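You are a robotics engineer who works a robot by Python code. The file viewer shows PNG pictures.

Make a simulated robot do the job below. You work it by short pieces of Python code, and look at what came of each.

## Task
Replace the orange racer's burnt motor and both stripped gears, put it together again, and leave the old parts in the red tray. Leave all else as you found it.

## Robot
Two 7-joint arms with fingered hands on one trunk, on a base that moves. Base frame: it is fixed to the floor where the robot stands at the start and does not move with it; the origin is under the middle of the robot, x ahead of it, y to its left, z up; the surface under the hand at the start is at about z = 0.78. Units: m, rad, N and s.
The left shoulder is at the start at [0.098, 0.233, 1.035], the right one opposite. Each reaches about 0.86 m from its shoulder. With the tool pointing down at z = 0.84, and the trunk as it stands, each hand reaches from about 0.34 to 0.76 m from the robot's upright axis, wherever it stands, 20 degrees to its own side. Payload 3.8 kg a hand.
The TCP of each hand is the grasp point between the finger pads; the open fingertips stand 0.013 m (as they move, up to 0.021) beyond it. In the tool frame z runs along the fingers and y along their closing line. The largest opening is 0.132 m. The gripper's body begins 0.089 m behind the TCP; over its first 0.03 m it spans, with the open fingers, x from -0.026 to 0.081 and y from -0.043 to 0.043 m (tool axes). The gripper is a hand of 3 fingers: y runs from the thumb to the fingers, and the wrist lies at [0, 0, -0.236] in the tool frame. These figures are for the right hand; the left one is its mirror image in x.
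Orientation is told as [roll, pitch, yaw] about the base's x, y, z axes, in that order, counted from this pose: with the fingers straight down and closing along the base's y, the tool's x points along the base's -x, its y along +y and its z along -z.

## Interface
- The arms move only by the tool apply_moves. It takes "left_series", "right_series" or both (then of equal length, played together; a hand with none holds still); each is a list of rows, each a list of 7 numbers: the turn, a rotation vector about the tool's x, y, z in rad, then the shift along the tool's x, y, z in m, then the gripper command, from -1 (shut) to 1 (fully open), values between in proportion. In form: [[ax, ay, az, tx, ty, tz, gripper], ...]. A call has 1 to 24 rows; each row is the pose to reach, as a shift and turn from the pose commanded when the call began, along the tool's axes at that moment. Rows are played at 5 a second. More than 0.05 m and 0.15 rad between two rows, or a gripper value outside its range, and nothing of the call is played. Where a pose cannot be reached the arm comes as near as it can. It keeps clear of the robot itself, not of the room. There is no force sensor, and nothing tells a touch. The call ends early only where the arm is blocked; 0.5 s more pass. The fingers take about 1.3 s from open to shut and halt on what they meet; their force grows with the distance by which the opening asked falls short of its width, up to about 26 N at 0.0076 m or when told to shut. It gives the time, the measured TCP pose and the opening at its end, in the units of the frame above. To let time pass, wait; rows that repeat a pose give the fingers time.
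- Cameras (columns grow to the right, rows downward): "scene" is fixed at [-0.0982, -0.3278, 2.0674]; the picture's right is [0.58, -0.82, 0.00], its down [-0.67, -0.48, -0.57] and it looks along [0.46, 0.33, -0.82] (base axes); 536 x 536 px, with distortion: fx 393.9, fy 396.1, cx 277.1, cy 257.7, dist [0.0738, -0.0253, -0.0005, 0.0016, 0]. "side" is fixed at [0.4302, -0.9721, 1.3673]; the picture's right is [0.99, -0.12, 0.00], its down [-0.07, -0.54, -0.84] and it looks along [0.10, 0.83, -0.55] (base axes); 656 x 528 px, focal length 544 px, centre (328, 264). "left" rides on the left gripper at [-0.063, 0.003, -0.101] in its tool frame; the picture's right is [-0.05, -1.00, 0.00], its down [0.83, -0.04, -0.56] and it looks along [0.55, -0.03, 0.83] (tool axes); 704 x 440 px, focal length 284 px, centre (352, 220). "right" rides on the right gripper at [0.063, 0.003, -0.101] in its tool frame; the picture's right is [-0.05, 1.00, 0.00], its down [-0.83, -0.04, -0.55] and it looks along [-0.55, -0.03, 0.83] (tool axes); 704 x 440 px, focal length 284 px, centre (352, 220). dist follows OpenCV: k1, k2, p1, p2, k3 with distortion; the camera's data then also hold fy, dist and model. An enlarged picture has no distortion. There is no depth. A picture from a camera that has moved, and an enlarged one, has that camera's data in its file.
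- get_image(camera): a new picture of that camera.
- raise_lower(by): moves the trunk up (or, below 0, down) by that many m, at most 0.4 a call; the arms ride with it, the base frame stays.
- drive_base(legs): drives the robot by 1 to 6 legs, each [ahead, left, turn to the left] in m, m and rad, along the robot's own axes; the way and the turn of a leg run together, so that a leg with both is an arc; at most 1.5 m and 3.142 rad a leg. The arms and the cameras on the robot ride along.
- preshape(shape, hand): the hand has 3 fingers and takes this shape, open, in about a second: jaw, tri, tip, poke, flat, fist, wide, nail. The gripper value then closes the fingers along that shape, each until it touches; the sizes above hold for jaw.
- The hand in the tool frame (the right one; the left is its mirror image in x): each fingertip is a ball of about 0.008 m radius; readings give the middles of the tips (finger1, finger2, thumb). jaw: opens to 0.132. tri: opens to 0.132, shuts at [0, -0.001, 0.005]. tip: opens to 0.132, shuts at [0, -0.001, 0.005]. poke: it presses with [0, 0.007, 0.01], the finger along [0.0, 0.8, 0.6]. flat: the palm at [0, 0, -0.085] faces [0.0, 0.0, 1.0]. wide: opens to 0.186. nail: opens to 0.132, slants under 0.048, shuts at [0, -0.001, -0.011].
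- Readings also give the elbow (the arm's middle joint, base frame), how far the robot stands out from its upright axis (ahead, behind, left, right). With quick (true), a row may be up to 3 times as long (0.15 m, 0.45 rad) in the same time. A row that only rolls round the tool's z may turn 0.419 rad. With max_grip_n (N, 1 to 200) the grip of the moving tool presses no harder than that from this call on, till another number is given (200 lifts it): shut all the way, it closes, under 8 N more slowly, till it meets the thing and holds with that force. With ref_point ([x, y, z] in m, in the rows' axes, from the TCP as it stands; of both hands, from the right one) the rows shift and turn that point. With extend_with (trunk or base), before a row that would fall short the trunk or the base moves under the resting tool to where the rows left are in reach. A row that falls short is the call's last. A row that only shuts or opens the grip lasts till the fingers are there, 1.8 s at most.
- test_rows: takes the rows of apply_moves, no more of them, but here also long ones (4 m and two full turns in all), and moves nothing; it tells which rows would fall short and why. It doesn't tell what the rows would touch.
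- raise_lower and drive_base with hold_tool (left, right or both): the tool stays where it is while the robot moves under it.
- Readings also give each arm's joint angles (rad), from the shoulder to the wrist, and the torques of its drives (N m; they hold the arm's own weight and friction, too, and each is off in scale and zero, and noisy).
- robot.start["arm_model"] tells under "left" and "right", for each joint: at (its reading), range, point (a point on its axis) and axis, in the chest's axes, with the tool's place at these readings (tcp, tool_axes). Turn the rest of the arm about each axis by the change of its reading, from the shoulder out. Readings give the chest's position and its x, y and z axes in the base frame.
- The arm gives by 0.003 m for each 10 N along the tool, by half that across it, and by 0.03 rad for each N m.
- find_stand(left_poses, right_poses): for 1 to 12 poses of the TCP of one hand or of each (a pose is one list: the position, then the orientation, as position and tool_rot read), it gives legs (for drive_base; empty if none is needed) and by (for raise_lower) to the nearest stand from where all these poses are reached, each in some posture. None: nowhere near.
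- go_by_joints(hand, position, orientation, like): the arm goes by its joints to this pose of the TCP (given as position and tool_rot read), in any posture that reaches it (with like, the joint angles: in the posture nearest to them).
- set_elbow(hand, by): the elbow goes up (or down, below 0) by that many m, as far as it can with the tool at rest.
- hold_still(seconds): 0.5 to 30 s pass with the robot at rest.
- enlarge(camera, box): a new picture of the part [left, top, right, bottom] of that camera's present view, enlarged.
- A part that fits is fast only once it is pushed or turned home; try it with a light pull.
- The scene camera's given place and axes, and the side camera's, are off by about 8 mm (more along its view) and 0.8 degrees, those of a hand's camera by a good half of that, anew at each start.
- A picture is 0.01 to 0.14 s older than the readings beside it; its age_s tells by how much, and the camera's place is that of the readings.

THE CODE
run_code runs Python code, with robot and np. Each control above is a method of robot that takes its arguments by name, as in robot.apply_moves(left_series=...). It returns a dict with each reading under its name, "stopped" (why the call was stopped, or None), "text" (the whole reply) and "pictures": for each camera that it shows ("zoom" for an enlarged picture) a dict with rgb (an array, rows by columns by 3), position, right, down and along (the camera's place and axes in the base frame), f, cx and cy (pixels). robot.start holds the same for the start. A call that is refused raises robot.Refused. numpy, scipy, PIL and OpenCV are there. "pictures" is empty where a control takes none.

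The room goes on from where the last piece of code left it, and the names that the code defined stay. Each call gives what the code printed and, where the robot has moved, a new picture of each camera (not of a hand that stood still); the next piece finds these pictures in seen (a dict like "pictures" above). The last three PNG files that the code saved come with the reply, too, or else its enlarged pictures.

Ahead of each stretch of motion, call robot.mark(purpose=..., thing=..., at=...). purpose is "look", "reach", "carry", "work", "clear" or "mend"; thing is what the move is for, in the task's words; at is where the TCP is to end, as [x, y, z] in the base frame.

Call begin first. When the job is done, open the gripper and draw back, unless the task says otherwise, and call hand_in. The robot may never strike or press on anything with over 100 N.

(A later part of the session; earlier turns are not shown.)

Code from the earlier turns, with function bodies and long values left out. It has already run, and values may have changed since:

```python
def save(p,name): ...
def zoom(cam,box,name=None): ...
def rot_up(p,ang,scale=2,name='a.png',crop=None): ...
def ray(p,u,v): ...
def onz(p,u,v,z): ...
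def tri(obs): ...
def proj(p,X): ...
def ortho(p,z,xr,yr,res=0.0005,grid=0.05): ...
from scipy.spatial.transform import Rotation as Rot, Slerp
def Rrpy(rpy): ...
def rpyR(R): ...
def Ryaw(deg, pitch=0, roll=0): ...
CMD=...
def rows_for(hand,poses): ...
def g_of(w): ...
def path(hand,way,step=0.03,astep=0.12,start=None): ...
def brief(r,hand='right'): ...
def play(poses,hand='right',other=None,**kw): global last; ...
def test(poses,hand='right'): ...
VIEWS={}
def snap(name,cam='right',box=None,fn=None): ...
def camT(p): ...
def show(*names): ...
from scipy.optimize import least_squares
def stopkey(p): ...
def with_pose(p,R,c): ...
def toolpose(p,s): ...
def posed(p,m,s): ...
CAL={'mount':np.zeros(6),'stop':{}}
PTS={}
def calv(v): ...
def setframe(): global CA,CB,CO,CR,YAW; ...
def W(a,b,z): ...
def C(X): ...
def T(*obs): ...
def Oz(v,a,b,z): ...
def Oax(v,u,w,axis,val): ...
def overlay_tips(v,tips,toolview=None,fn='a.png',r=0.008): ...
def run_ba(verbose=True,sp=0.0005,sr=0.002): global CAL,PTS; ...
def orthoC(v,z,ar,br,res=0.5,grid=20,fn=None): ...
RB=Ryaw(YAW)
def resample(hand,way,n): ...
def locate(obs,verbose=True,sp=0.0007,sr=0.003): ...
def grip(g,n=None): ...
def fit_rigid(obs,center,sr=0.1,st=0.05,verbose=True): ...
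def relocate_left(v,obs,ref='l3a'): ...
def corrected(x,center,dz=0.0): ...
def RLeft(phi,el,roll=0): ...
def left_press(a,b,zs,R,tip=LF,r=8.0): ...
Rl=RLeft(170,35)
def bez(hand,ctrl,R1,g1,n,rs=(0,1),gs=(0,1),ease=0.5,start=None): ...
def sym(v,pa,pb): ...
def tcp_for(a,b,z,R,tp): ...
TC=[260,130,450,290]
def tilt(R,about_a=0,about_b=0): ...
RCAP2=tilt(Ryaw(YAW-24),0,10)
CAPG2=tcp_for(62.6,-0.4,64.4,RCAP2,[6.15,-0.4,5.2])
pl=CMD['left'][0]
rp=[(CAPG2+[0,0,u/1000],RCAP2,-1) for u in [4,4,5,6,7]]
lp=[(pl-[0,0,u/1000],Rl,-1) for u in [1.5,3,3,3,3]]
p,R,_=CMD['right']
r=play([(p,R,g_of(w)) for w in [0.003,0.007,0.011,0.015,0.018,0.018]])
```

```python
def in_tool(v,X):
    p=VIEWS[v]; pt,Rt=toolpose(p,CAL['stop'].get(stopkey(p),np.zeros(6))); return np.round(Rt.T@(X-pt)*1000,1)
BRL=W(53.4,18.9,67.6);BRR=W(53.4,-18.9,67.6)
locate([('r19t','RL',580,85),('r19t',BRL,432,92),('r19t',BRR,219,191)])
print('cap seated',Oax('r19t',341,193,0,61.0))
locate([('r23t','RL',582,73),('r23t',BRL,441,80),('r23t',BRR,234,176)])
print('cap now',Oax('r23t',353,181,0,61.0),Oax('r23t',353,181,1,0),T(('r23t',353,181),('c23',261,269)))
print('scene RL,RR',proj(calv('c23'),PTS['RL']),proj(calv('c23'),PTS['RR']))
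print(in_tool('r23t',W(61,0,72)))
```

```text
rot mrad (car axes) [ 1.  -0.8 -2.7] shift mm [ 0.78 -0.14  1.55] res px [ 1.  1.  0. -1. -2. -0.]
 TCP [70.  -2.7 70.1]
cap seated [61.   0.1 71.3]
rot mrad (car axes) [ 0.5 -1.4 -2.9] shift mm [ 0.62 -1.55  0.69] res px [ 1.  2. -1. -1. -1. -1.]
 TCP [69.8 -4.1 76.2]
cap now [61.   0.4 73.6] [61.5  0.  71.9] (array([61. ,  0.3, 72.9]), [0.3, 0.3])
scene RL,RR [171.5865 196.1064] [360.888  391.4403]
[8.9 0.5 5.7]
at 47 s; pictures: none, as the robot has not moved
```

```python
p,R,g=CMD['right']
CAPG3=p+CR@np.array([-1.8,2.2,-2.1])/1000
gc=g_of(0.0055)
r=play([(CAPG3,R,g),(CAPG3,R,g),(CAPG3,R,g_of(0.012)),(CAPG3,R,gc),(CAPG3,R,gc),(CAPG3,R,gc)],max_grip_n=6); print(r['right_fingertips'],r['right_joint torques'])
snap('r24t','right',TC,'a.png'); snap('s24z','side',[345,245,385,280],'b.png')
```

```text
t 53.6 right pos [ 0.5938 -0.1724  0.8538] err mm [-1.1 -1.2  0.4] rot err mrad [-8.  0. -0.] w 0.0162 stopped None
[[0.0122, 0.0122, 0.005], [-0.0121, 0.0116, 0.003], [-0.0001, -0.0161, 0.0042]] [12.28, 1.78, 5.08, 1.01, 0.67, 0.65, 0.1]
at 54 s; pictures: scene, side, a.png, b.png
```

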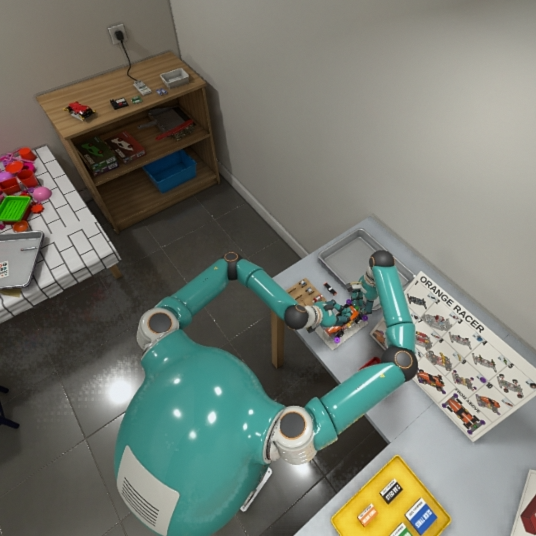

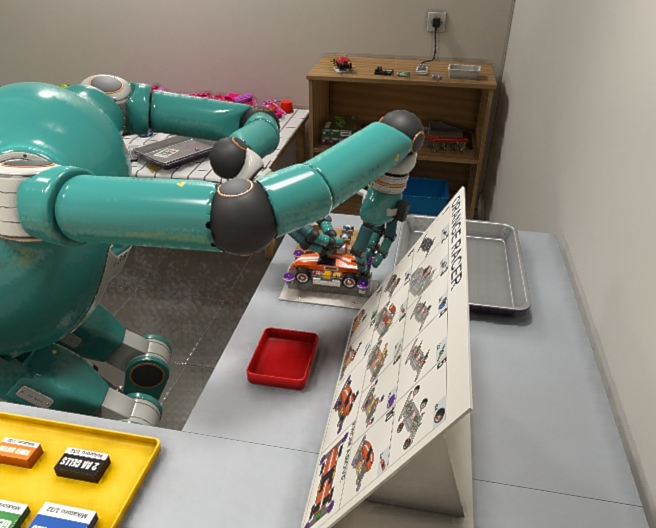

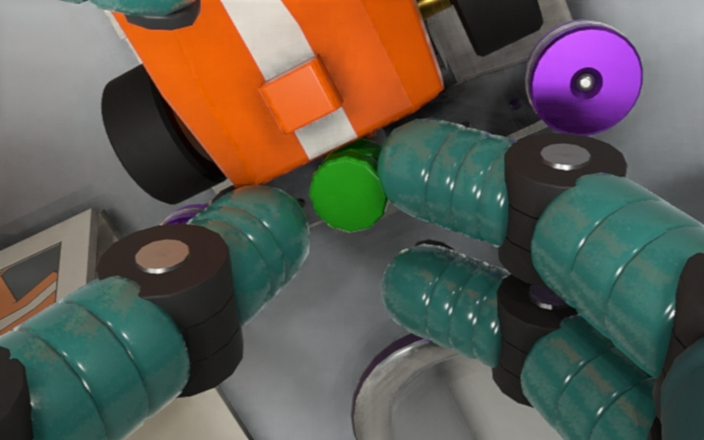

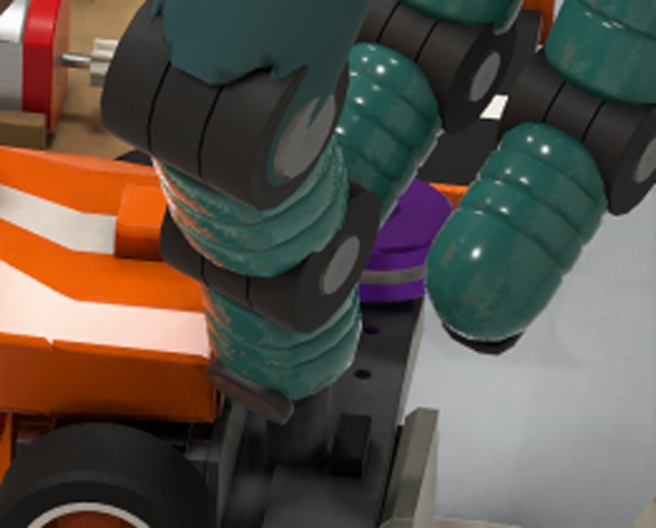

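```python
CAPG3=CAPG3+CR@np.array([1.0,0,1.0])/1000
r=play([(CAPG3,R,gc)]*3); print(r['right_fingertips'],r['right_joint torques'])
snap('r25t','right',TC,'a.png'); snap('s25z','side',[345,245,385,280],'b.png')
```

```text
t 57.3 right pos [ 0.5954 -0.1716  0.8551] err mm [-0.5 -0.1  0.7] rot err mrad [-3. -2. -2.] w 0.012 stopped None
[[0.0122, 0.0122, 0.005], [-0.0119, 0.0121, 0.0048], [0.0007, -0.0129, 0.0026]] [12.4, 3.6, 4.84, 0.64, 0.28, -0.06, 0.07]
at 57 s; pictures: scene, right, side, a.png, b.png
```

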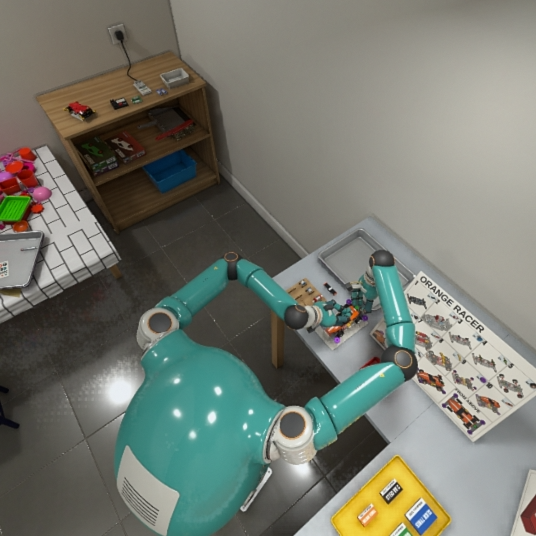

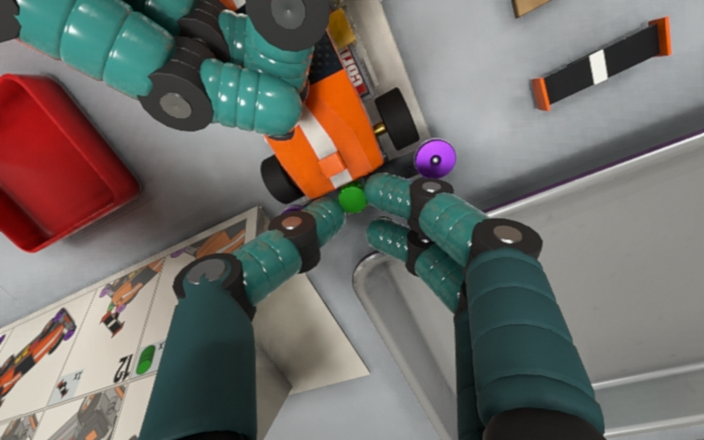

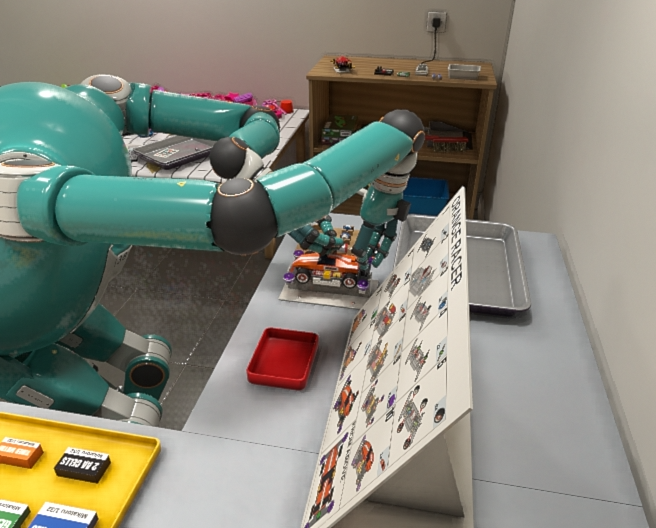

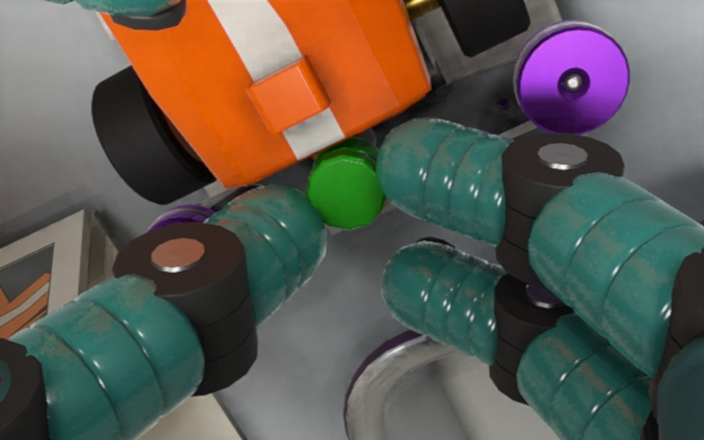

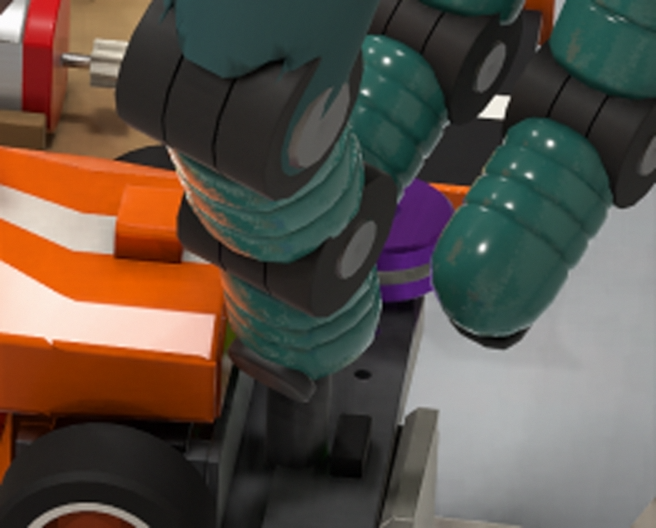

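```python
robot.mark(purpose='work',thing='green cap, lifted off',at=(CAPG3+[0,0,0.014]).tolist())
r=play([(CAPG3+[0,0,u/1000],R,gc) for u in [1,2,3.5,5,7,9,11,14]]); print(r['right_fingertips'],r['right_joint torques'])
snap('r26t','right',TC,'a.png'); snap('s26z','side',[345,235,395,280],'b.png')
```

```text
t 59.2 right pos [ 0.5958 -0.1709  0.8692] err mm [-0.1  0.6  0.8] rot err mrad [-1. -2. -2.] w 0.0097 stopped None
[[0.0125, 0.0125, 0.0052], [-0.0118, 0.0112, 0.004], [-0.0008, -0.013, 0.0037]] [12.68, 3.12, 4.65, -0.01, 0.14, -0.19, -0.02]
at 59 s; pictures: scene, right, side, a.png, b.png
```

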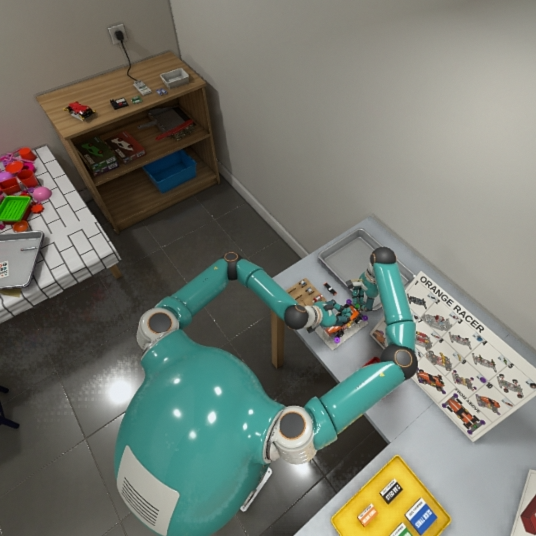

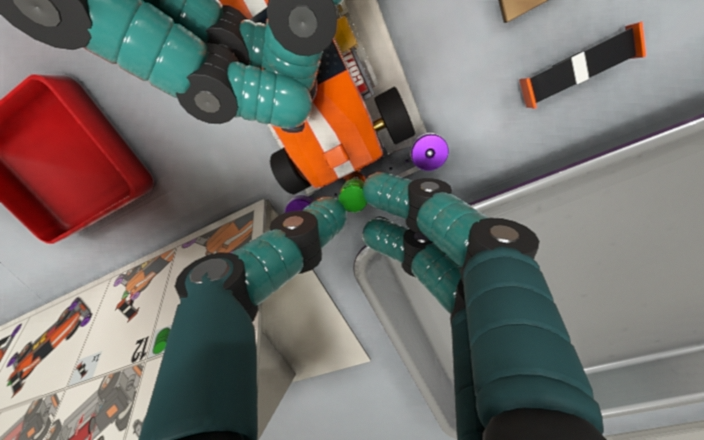

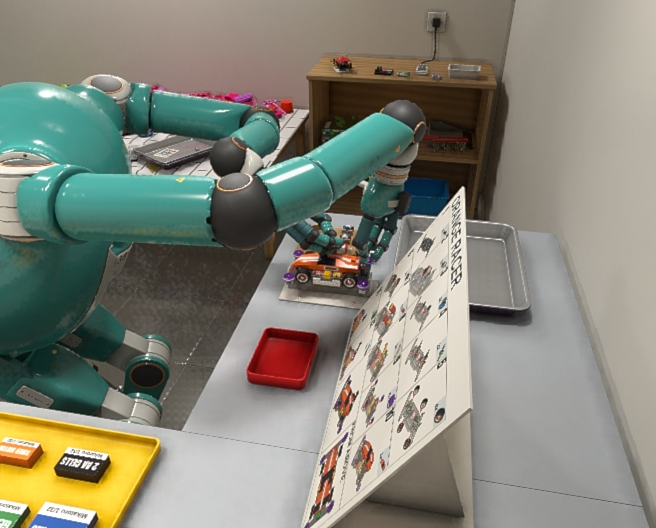

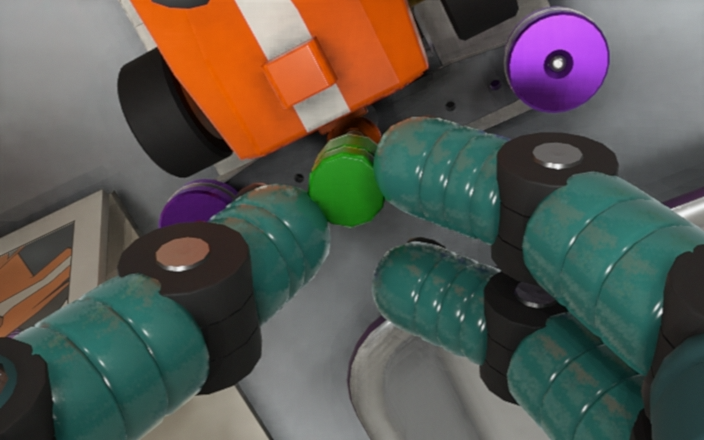

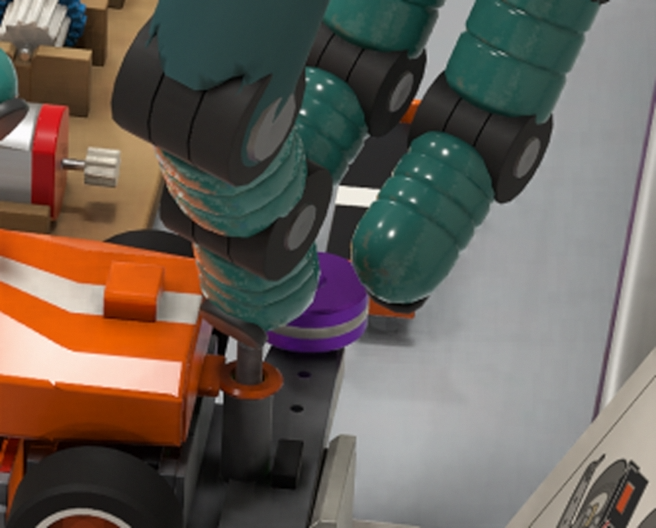

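```python
RCP=tilt(Ryaw(YAW+15),0,0)
CAPP=tcp_for(32,-102,1.2+9.6,RCP,[6.8,-0.4,4.6]); print(C(CAPP))
robot.mark(purpose='carry',thing='green cap',at=CAPP.tolist())
p=CMD['right'][0]
rp=bez('right',[p+CR@np.array([0,-0.02,0.025]),W(42,-102,115),CAPP+[0,0,0.012]],RCP,gc,13,rs=(0.05,0.75))
rp+=path('right',[(CAPP+[0,0,0.001],RCP,gc,0.004)],start=rp[-1])
test(rp)
r=play(rp); print(r['right_fingertips'],r['right_joint torques'])
snap('r27t','right',TC,'a.png'); snap('s27z','side',[300,270,380,335],'b.png')
```

```text
[ 38.5 -99.9  15.4]
every row is in reach
right fingertips at the last pose, as now bent (base frame): [[0.526, -0.245, 0.792], [0.55, -0.247, 0.793], [0.537, -0.27, 0.793]]
t 62.8 right pos [ 0.5373 -0.2567  0.7963] err mm [-0.1  0.8 -0.1] rot err mrad [ 4.  3. -4.] w 0.0097 stopped None
[[0.0125, 0.0125, 0.0052], [-0.0118, 0.0112, 0.004], [-0.0008, -0.013, 0.0037]] [9.27, 4.69, 5.3, 0.02, 0.07, -0.01, -0.01]
at 63 s; pictures: scene, right, side, a.png, b.png
```

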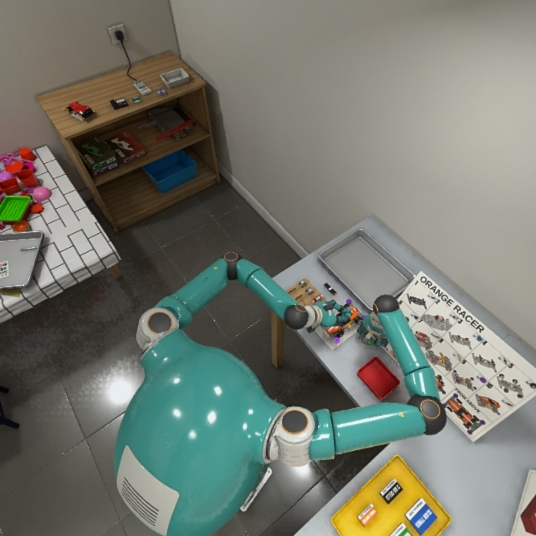

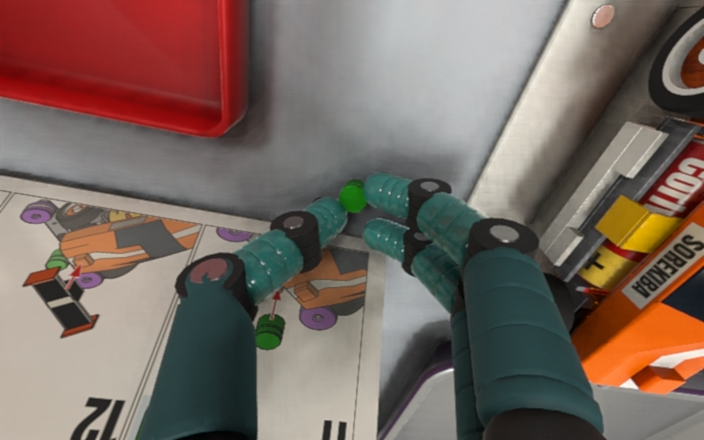

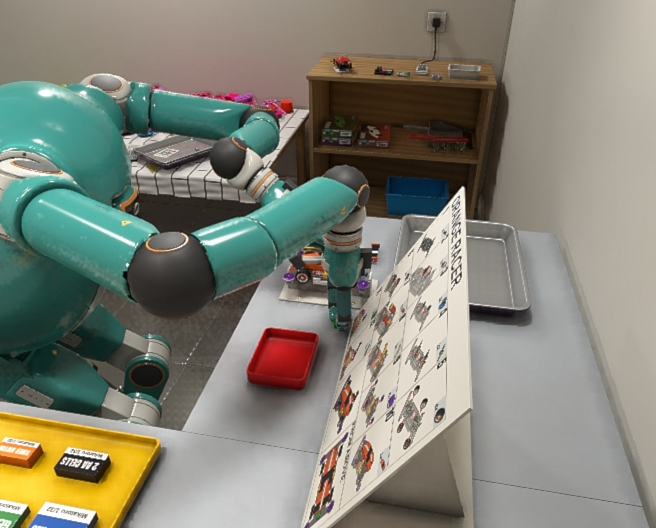

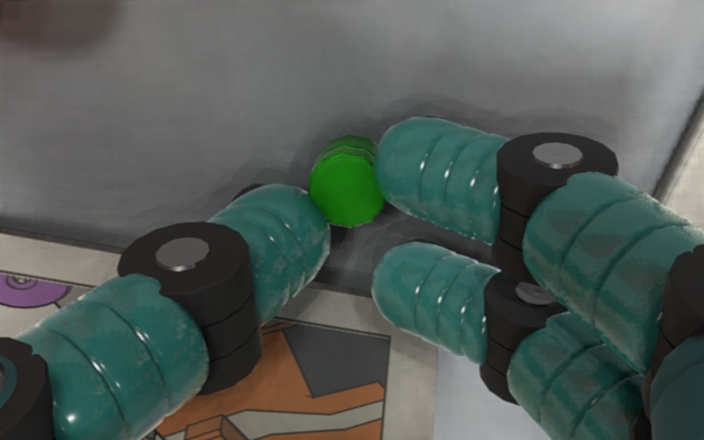

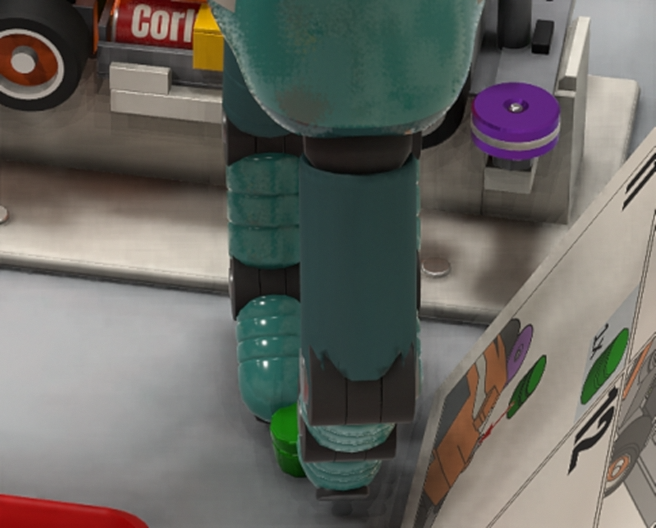

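```python
robot.mark(purpose='clear',thing='green cap',at=(CAPP+[0,0,0.03]).tolist())
pz=CAPP-[0,0,0.0005]
r=play([(pz,RCP,gc),(pz,RCP,g_of(0.011)),(pz,RCP,g_of(0.018)),(pz,RCP,g_of(0.022))]); print(r['right_fingertips'])
snap('r28t','right',TC,'a.png')
def sym2(oa,ob):
    def f(x): return np.concatenate([proj(calv(v),W(x[0],x[1],x[2]))-[u,w] for v,u,w in oa]+[proj(calv(v),W(x[0],-x[1],x[2]))-[u,w] for v,u,w in ob])
    s=least_squares(f,[0,10,60.]); return np.round(s.x,1),np.round(s.fun,0)
print('hubF',sym2([('l3a',213,195),('l2b',243,188)],[('s2a',164,314)]),'hubR',sym2([('l3a',458,199),('l2a',232,256)],[('s2a',443,345)]))
print('clip top outer front',sym2([('l3a',318,222),('r2b',531,324)],[('s2a',288,293),('r2b',241,327)]))
print('clip top outer rear',sym2([('l3a',353,223),('r2b',527,386)],[('s2a',329,297),('r2b',245,389)]))
print('body side',[Oax('s2a',u,v,1,-20.7) for u,v in [(250,239),(250,262),(290,269),(376,279),(290,246)]])
print('wheel top F',Oax('s2a',164,314-44,1,-38),Oax('s2a',121,312,1,-38))
print('wheel b',[Oz('r2b',u,110,52) for u in (171,244,534,616)])
print('wall top',Oax('s2a',250,305,1,-28.5))
```

```text
t 64.3 right pos [ 0.5369 -0.2571  0.7957] err mm [-0.5  0.4  0.8] rot err mrad [ 4.  3. -4.] w 0.0218 stopped None
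[[0.0115, 0.0196, 0.0049], [-0.0117, 0.0182, 0.0048], [-0.0002, -0.0201, 0.0043]]
hubF (array([-42. ,  36.7,  49.6]), array([ 1., -0., -0.,  1.,  0., -0.])) hubR (array([42.2, 37.1, 49.8]), array([-0.,  0., -1.,  0.,  1., -0.]))
clip top outer front (array([-5.9, 29. , 55.5]), array([-0.,  4., -1., -1.,  1.,  3., -1.,  0.]))
clip top outer rear (array([ 6.3, 29.3, 55.9]), array([ 0.,  4., -2., -0., -0.,  3., -2., -0.]))
body side [array([-19.3, -20.7,  68.7]), array([-19.3, -20.7,  60.6]), array([ -7.2, -20.7,  59.6]), array([ 18.9, -20.7,  59.3]), array([ -7.2, -20.7,  67.8])]
wheel top F [-41.5 -38.   66.1] [-55.  -38.   49.4]
wheel b [array([-42.6, -39. ,  52. ]), array([-42.4, -25.9,  52. ]), array([-41.7,  26. ,  52. ]), array([-41.5,  40.7,  52. ])]
wall top [-17.8 -28.5  50.5]
at 64 s; pictures: scene, right, side, a.png
```

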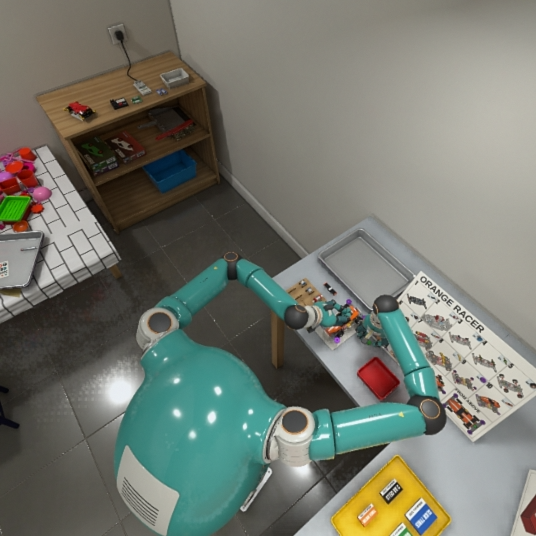

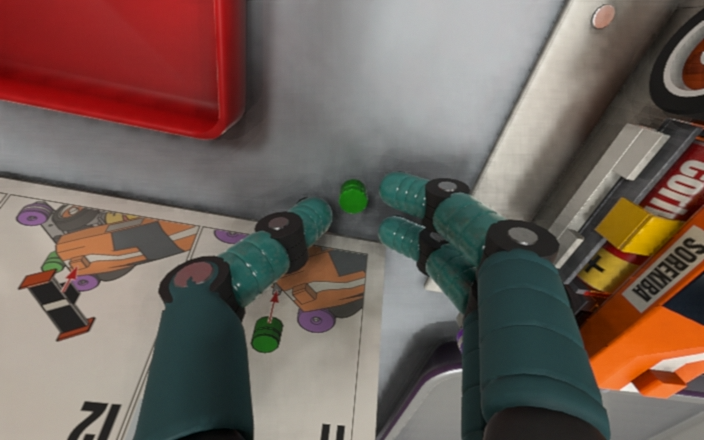

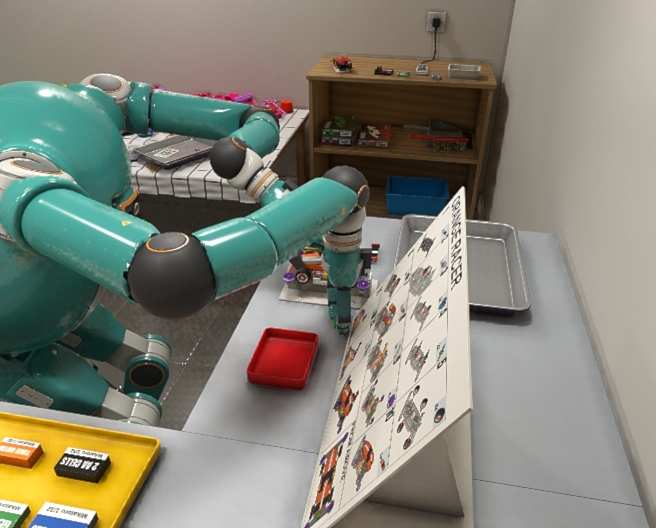

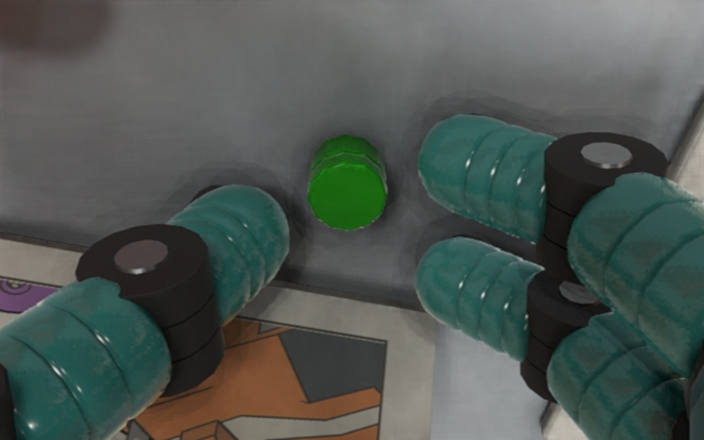

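```python
def left_two(a,zs,half,el=35,phi=180,b0=0):
    """lower finger at b0-half, thumb at b0+half, both on height zs"""
    d=2*half; w=np.sqrt(d*d-12**2)-17
    f=np.array([-0.0118,(w/2+8)/1000,0.005]); t=np.array([0,-(w/2+9)/1000,0.0042])
    R=RLeft(phi,el); v=R@(t-f); tgt=CR@np.array([0,d,1.0]); tgt/=np.linalg.norm(tgt)
    ax=np.cross(v/np.linalg.norm(v),tgt); R=Rot.from_rotvec(ax/np.linalg.norm(ax)*np.arcsin(np.linalg.norm(ax))).as_matrix()@R
    return W(a,b0-half,zs+8)-R@f,R,g_of(w/1000)
plw,Rlw,glw=left_two(-42,62.7,33); print(C(plw),np.degrees(rpyR(Rlw)),glw)
pl=CMD['left'][0]
lp=path('left',[(pl+[0,0,0.008],Rl,-1,0.004)])
lp+=bez('left',[pl+CR@np.array([-0.005,0,0.02]),plw+[0,0,0.035],plw+[0,0,0.010]],Rlw,glw,8,gs=(0,0.5),start=lp[-1])
lp+=path('left',[(plw+[0,0,0.002],Rlw,glw,0.004)],start=lp[-1]); lp+=[lp[-1]]*2
BODYG=W(0,0,69.6)
p=CMD['right'][0]
rp=path('right',[(p+[0,0,0.02],None,None,0.01)])
rp+=bez('right',[W(30,-100,130),W(5,-20,135),BODYG+[0,0,0.028]],RB,g_of(0.056),len(lp)-2,start=rp[-1],gs=(0.3,0.8),ease=0.3)
print(len(lp),len(rp))
rt=robot.test_rows(left_series=rows_for('left',lp),right_series=rows_for('right',rp)); print(rt['text'])
```

```text
[-42.4   0.5  78.7] [ 13.6188  53.9331 178.9659] -0.2742435915401241
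14 14
left hand would fall short: row 10, 11, 12, 13, 14 (row 10: joint 5, 7 at its end (1 is at the shoulder); short by 0.005 m and 0.035 rad; another posture of the arm reaches the last pose; with extend_with the robot looks for a place from which the rows are in reach)
left fingertips at the last pose, as now bent (base frame): [[0.485, -0.136, 0.85], [0.5, -0.139, 0.869], [0.492, -0.136, 0.86]]
right fingertips at the last pose, as now bent (base frame): [[0.525, -0.129, 0.873], [0.547, -0.137, 0.873], [0.525, -0.17, 0.874]]
at 64 s; pictures: scene, side
```

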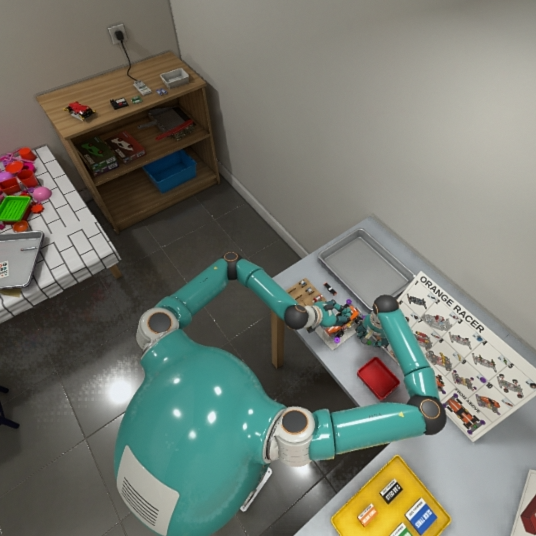

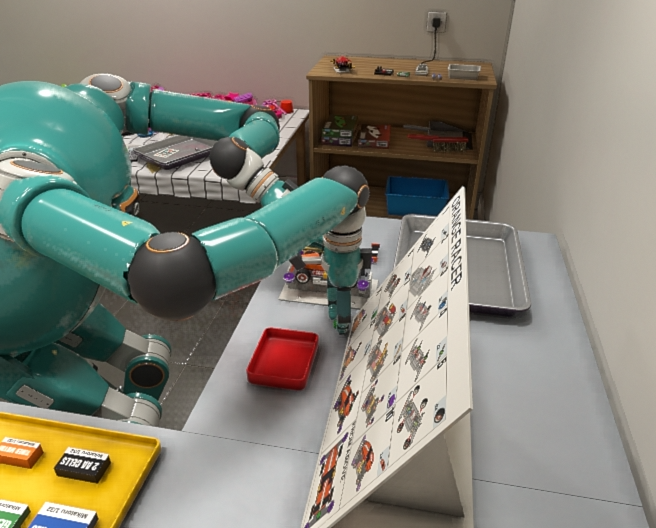

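```python
def mk_left(el,phi=180):
    plw,Rlw,glw=left_two(-42,62.7,33,el=el,phi=phi)
    lp=path('left',[(pl+[0,0,0.008],Rl,-1,0.004)])
    lp+=bez('left',[pl+CR@np.array([-0.005,0,0.02]),plw+[0,0,0.035],plw+[0,0,0.010]],Rlw,glw,8,gs=(0,0.5),start=lp[-1])
    lp+=path('left',[(plw+[0,0,0.002],Rlw,glw,0.004)],start=lp[-1]); lp+=[lp[-1]]*2
    return lp,plw,Rlw,glw
for el in (38,41,45):
    lp,plw,Rlw,glw=mk_left(el)
    rt=robot.test_rows(left_series=rows_for('left',lp[:-1]+[(plw-[0,0,0.006],Rlw,glw)]),right_series=rows_for('right',rp)); print(el,rt['text'].split('\n')[0])
print(last['left_joint angles'],last['left_elbow'])
```

```text
38 every row is in reach
41 every row is in reach
45 every row is in reach
[1.874, 0.482, -1.173, 1.948, -2.66, 1.482, 2.894] [0.4166, 0.2349, 0.9702]
at 64 s; pictures: scene, side
```

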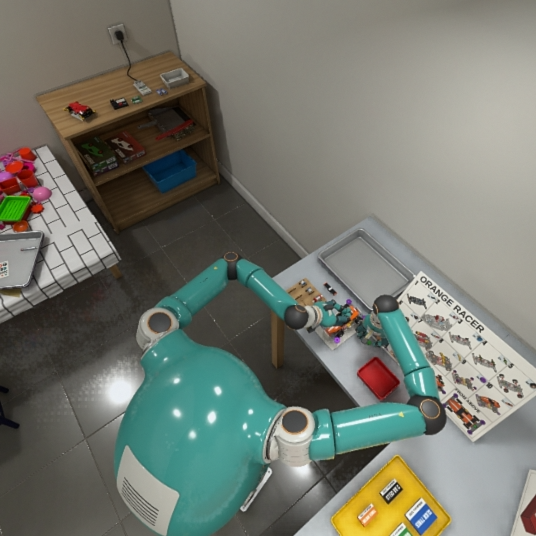

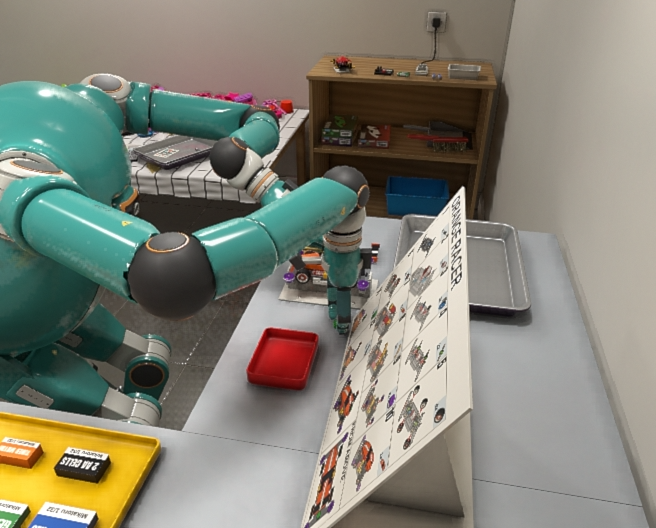

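```python
lp,plw,Rlw,glw=mk_left(40)
lp=[(p+[0,0,0.002] if i>=11 else p,R,g) for i,(p,R,g) in enumerate(lp)]
robot.mark(purpose='reach',thing="racer's body",at=BODYG.tolist())
r=play(rp,other=lp); brief(r,'left'); print(r['left_fingertips'],r['left_joint angles'],r['left_joint torques'])
snap('s29','side',[270,195,385,295],'a.png'); snap('l29','left',[190,100,520,300],'b.png')
```

```text
t 67.5 right pos [ 0.5311 -0.1493  0.8792] err mm [0.4 1.4 1.6] rot err mrad [-5. -0. -1.] w 0.0554 stopped None
t 67.5 left pos [ 0.4899 -0.1384  0.8625] err mm [-1.2 -0.7 -0.2] rot err mrad [-1. -5. -2.] w 0.0476 stopped None
[[-0.0124, 0.0319, 0.0045], [0.0119, 0.0319, 0.005], [-0.0003, -0.0333, 0.0043]] [1.705, 0.262, -1.005, 1.99, -2.805, 1.887, 3.011] [11.89, 2.21, 4.07, 1.39, -0.67, -0.23, 0.04]
at 68 s; pictures: scene, right, left, side, a.png, b.png
```

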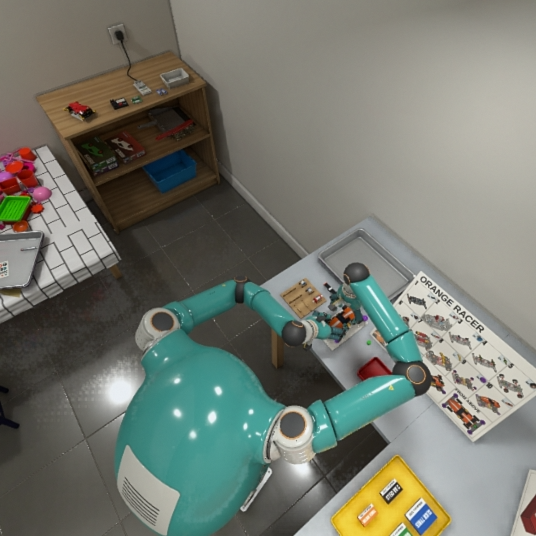

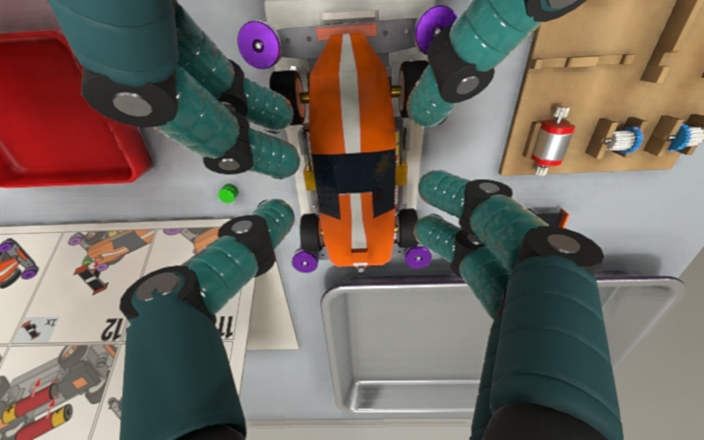

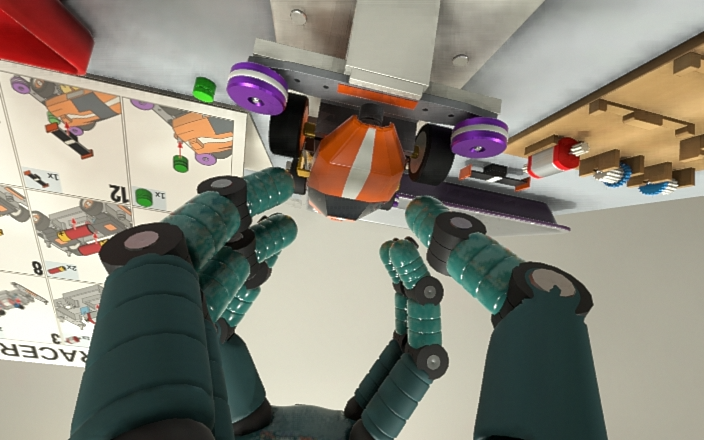

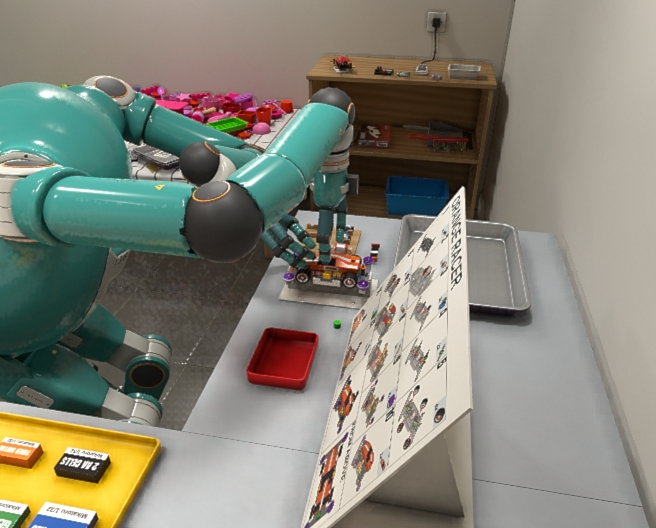

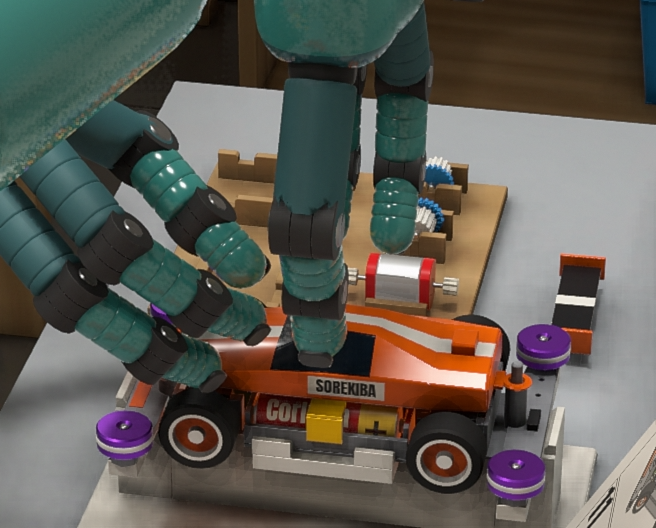

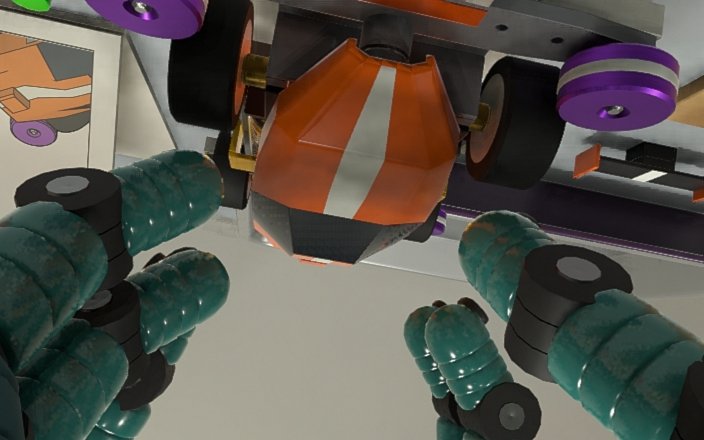

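```python
snap('r29a','right',[225,0,475,156],'a.png'); snap('r29b','right',[235,140,475,290],'b.png')
```

```text
at 68 s; pictures: a.png, b.png
```

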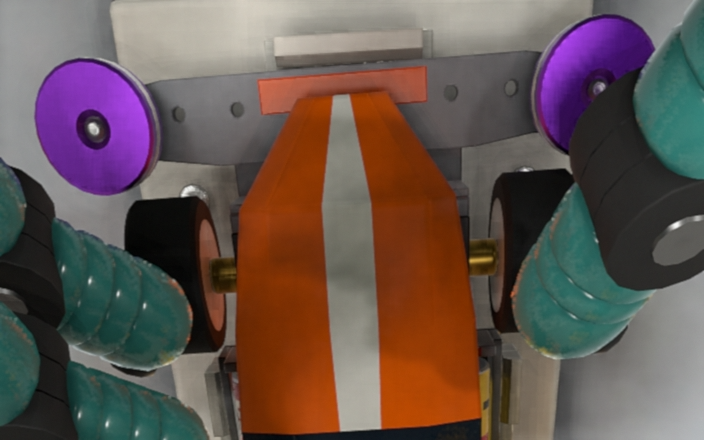

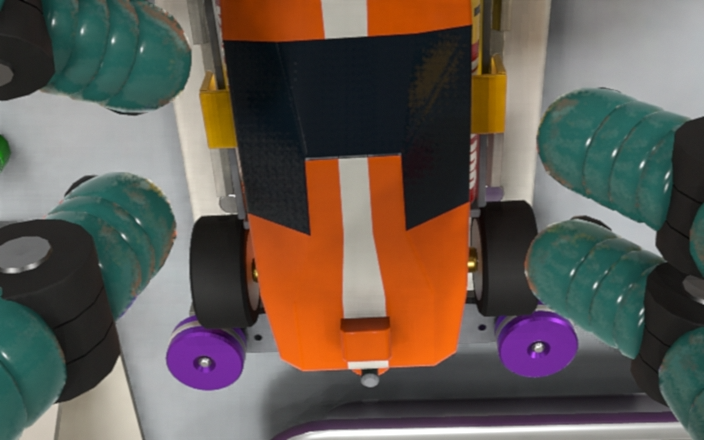

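```python
s=locate([('r29a','FR',94,128),('r29a','FL',599,87),('r29b','RR',205,362),('r29b','RL',538,347),('r29b','winRR',310,234),('r29b','winRL',405,229),('r29b','winFR',222,42),('r29b','winFL',473,26)])
print('left tips',Oz('r29a',146,320,74.5),Oz('r29a',565,310,75.5))
print('post',Oax('r29b',370,379,1,0),Oax('r29b',370,379,0,61.0))
BODYG=W(0,0,69.6)-s[3:]*[1,1,0.7]
rp=path('right',[(BODYG+[0,0,0.008],RB,None,0.005),(BODYG,RB,None,0.004)])
pl=CMD['left'][0]
lp=[(pl+(plw-[0,0,0.0045]-pl)*min(1,(i+1)/4),Rlw,glw) for i in range(len(rp))]
r=play(rp,other=lp); brief(r,'left'); print(r['left_fingertips'],r['left_joint torques'])
r=grip(-1,20)
snap('r30a','right',[225,0,475,156],'a.png'); snap('r30b','right',[225,130,485,292],'b.png'); snap('s30','side',[270,195,385,295],'c.png')
```

```text
rot mrad (car axes) [ -0.5  -1.5 -14.2] shift mm [ 0.2  -0.41  0.61] res px [-0. -2. -0.  2. -2. -1. -1.  2.  0. -0.  2.  1.  1. -1. -1.  1.]
 TCP [ 0.2 -0.4 98.2]
left tips [-41.  -31.9  74.5] [-38.7  32.3  75.5]
post [71.4  0.  55.8] [61.   0.3 66.6]
t 69.2 right pos [ 0.5287 -0.1496  0.8488] err mm [-2.   0.6 -0.4] rot err mrad [-4. -1.  2.] w 0.0554 stopped None
t 69.2 left pos [ 0.4921 -0.1377  0.8565] err mm [ 1.  -0.   2.3] rot err mrad [-2. -9.  0.] w 0.0474 stopped None
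[[-0.0124, 0.0319, 0.0045], [0.0119, 0.0319, 0.005], [-0.0003, -0.0333, 0.0043]] [9.56, 1.32, 2.26, 1.19, 0.41, 0.12, 0.04]
t 70.7 right pos [ 0.5287 -0.1496  0.8493] err mm [-2.   0.6  0.1] rot err mrad [ 1. -1.  1.] w 0.0388 stopped None
[[0.0121, 0.0277, 0.0048], [-0.0118, 0.0267, 0.0053], [-0.0003, -0.0283, 0.0039]] [10.38, 3.63, 5.37, -0.11, 0.0, -0.04, 0.01]
at 71 s; pictures: scene, right, left, side, a.png, b.png, c.png
```

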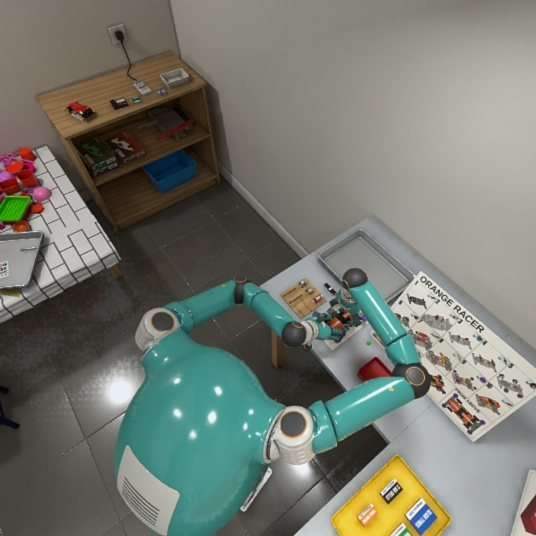

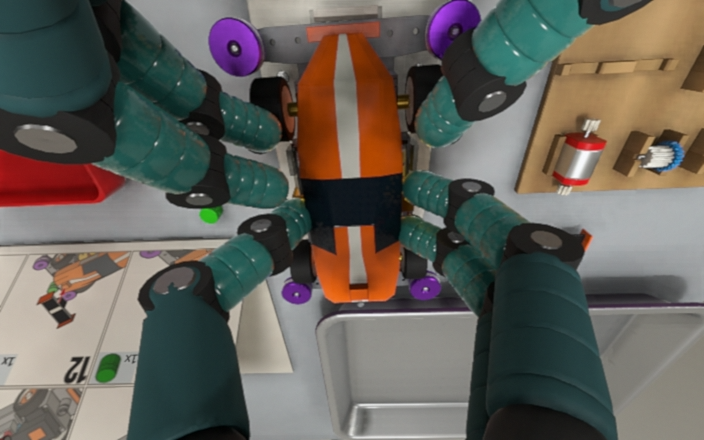

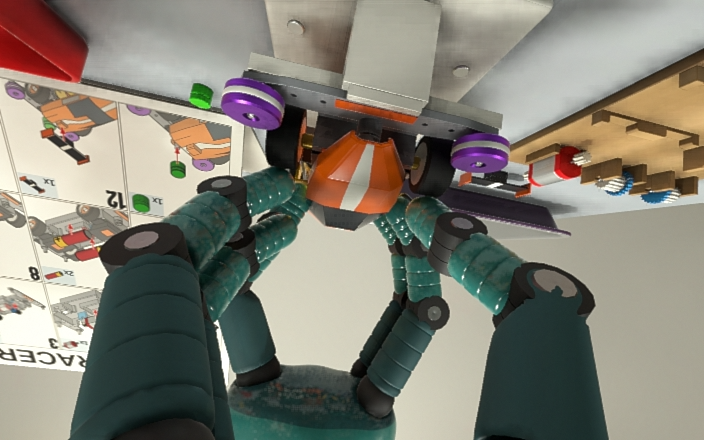

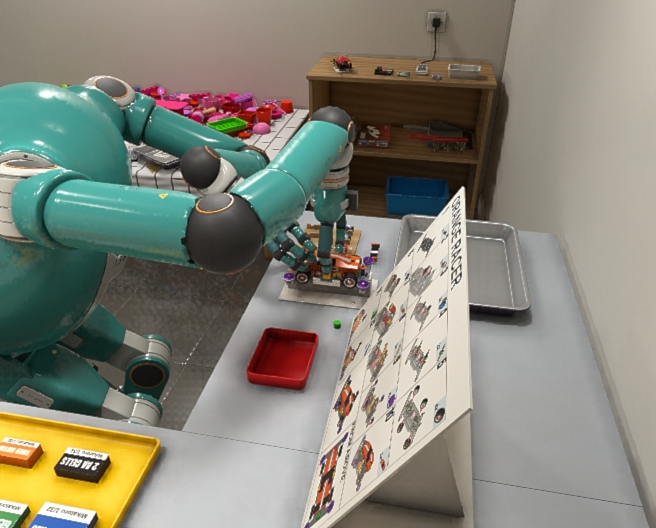

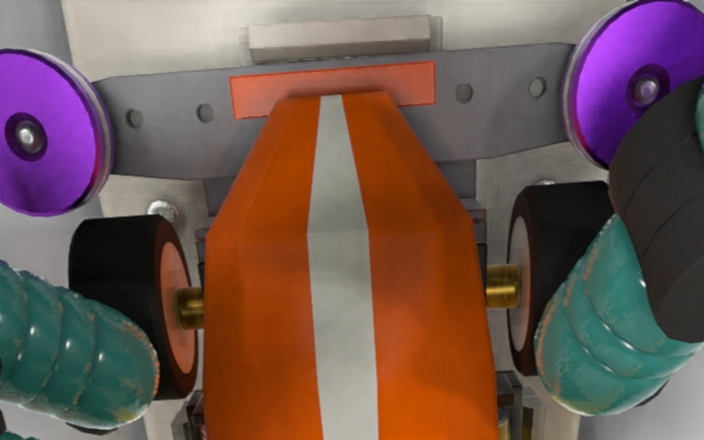

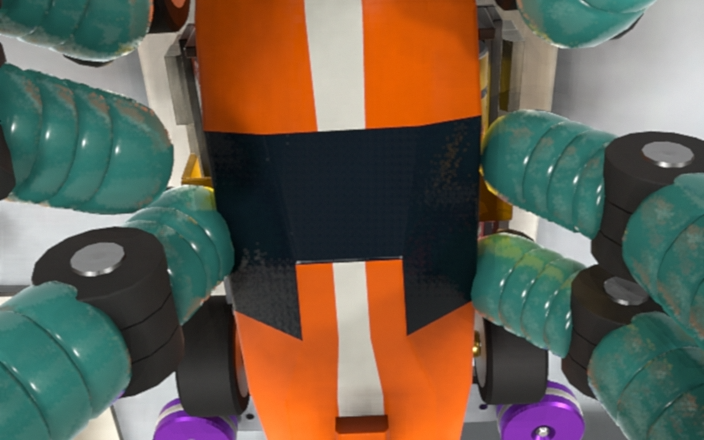

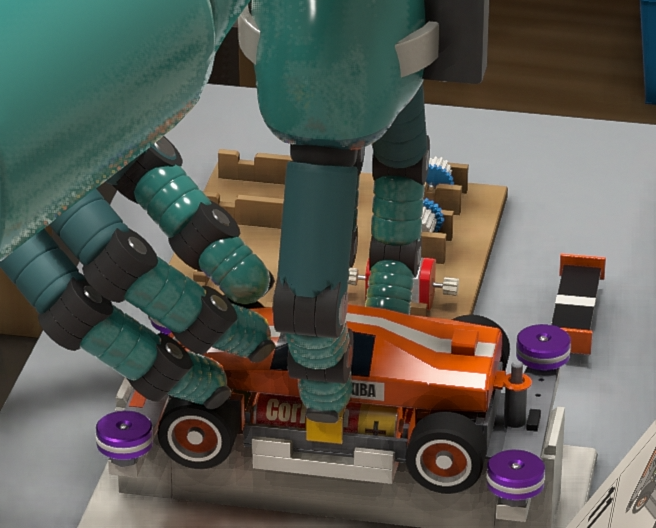

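```python
robot.mark(purpose='work',thing="racer's body, pulled off",at=(BODYG+[0,0,0.014]).tolist())
pl=CMD['left'][0]
up=[0,1,2.5,4,5.5,7,9,11,14]
rp=[(BODYG+[0,0,u/1000],RB,-1) for u in up]
lp=[(pl-[0,0,0.003*min(1,(i+1)/2)],Rlw,glw) for i in range(len(up))]
r=play(rp,other=lp); brief(r,'left'); print(r['right_fingertips'],r['right_joint torques'],r['left_joint torques'])
snap('r31a','right',[225,0,475,156],'a.png'); snap('l31','left',[190,80,520,280],'b.png'); snap('s31','side',[270,195,385,295],'c.png');snap('r31b','right',[225,160,485,322])
```

```text
t 72.8 right pos [ 0.5303 -0.1511  0.8637] err mm [-0.4 -0.9  0.5] rot err mrad [-4. -1.  1.] w 0.0377 stopped None
t 72.8 left pos [ 0.4927 -0.1378  0.8559] err mm [ 1.6 -0.1  4.7] rot err mrad [ -5. -15.   1.] w 0.0474 stopped None
[[0.0125, 0.0258, 0.0055], [-0.0118, 0.0267, 0.0053], [-0.0005, -0.0271, 0.0021]] [11.16, 2.67, 5.16, -0.65, 0.09, -0.13, 0.03] [7.63, 0.01, 1.12, 0.58, 1.68, 0.42, 0.01]
at 73 s; pictures: scene, right, side, a.png, b.png, c.png
```

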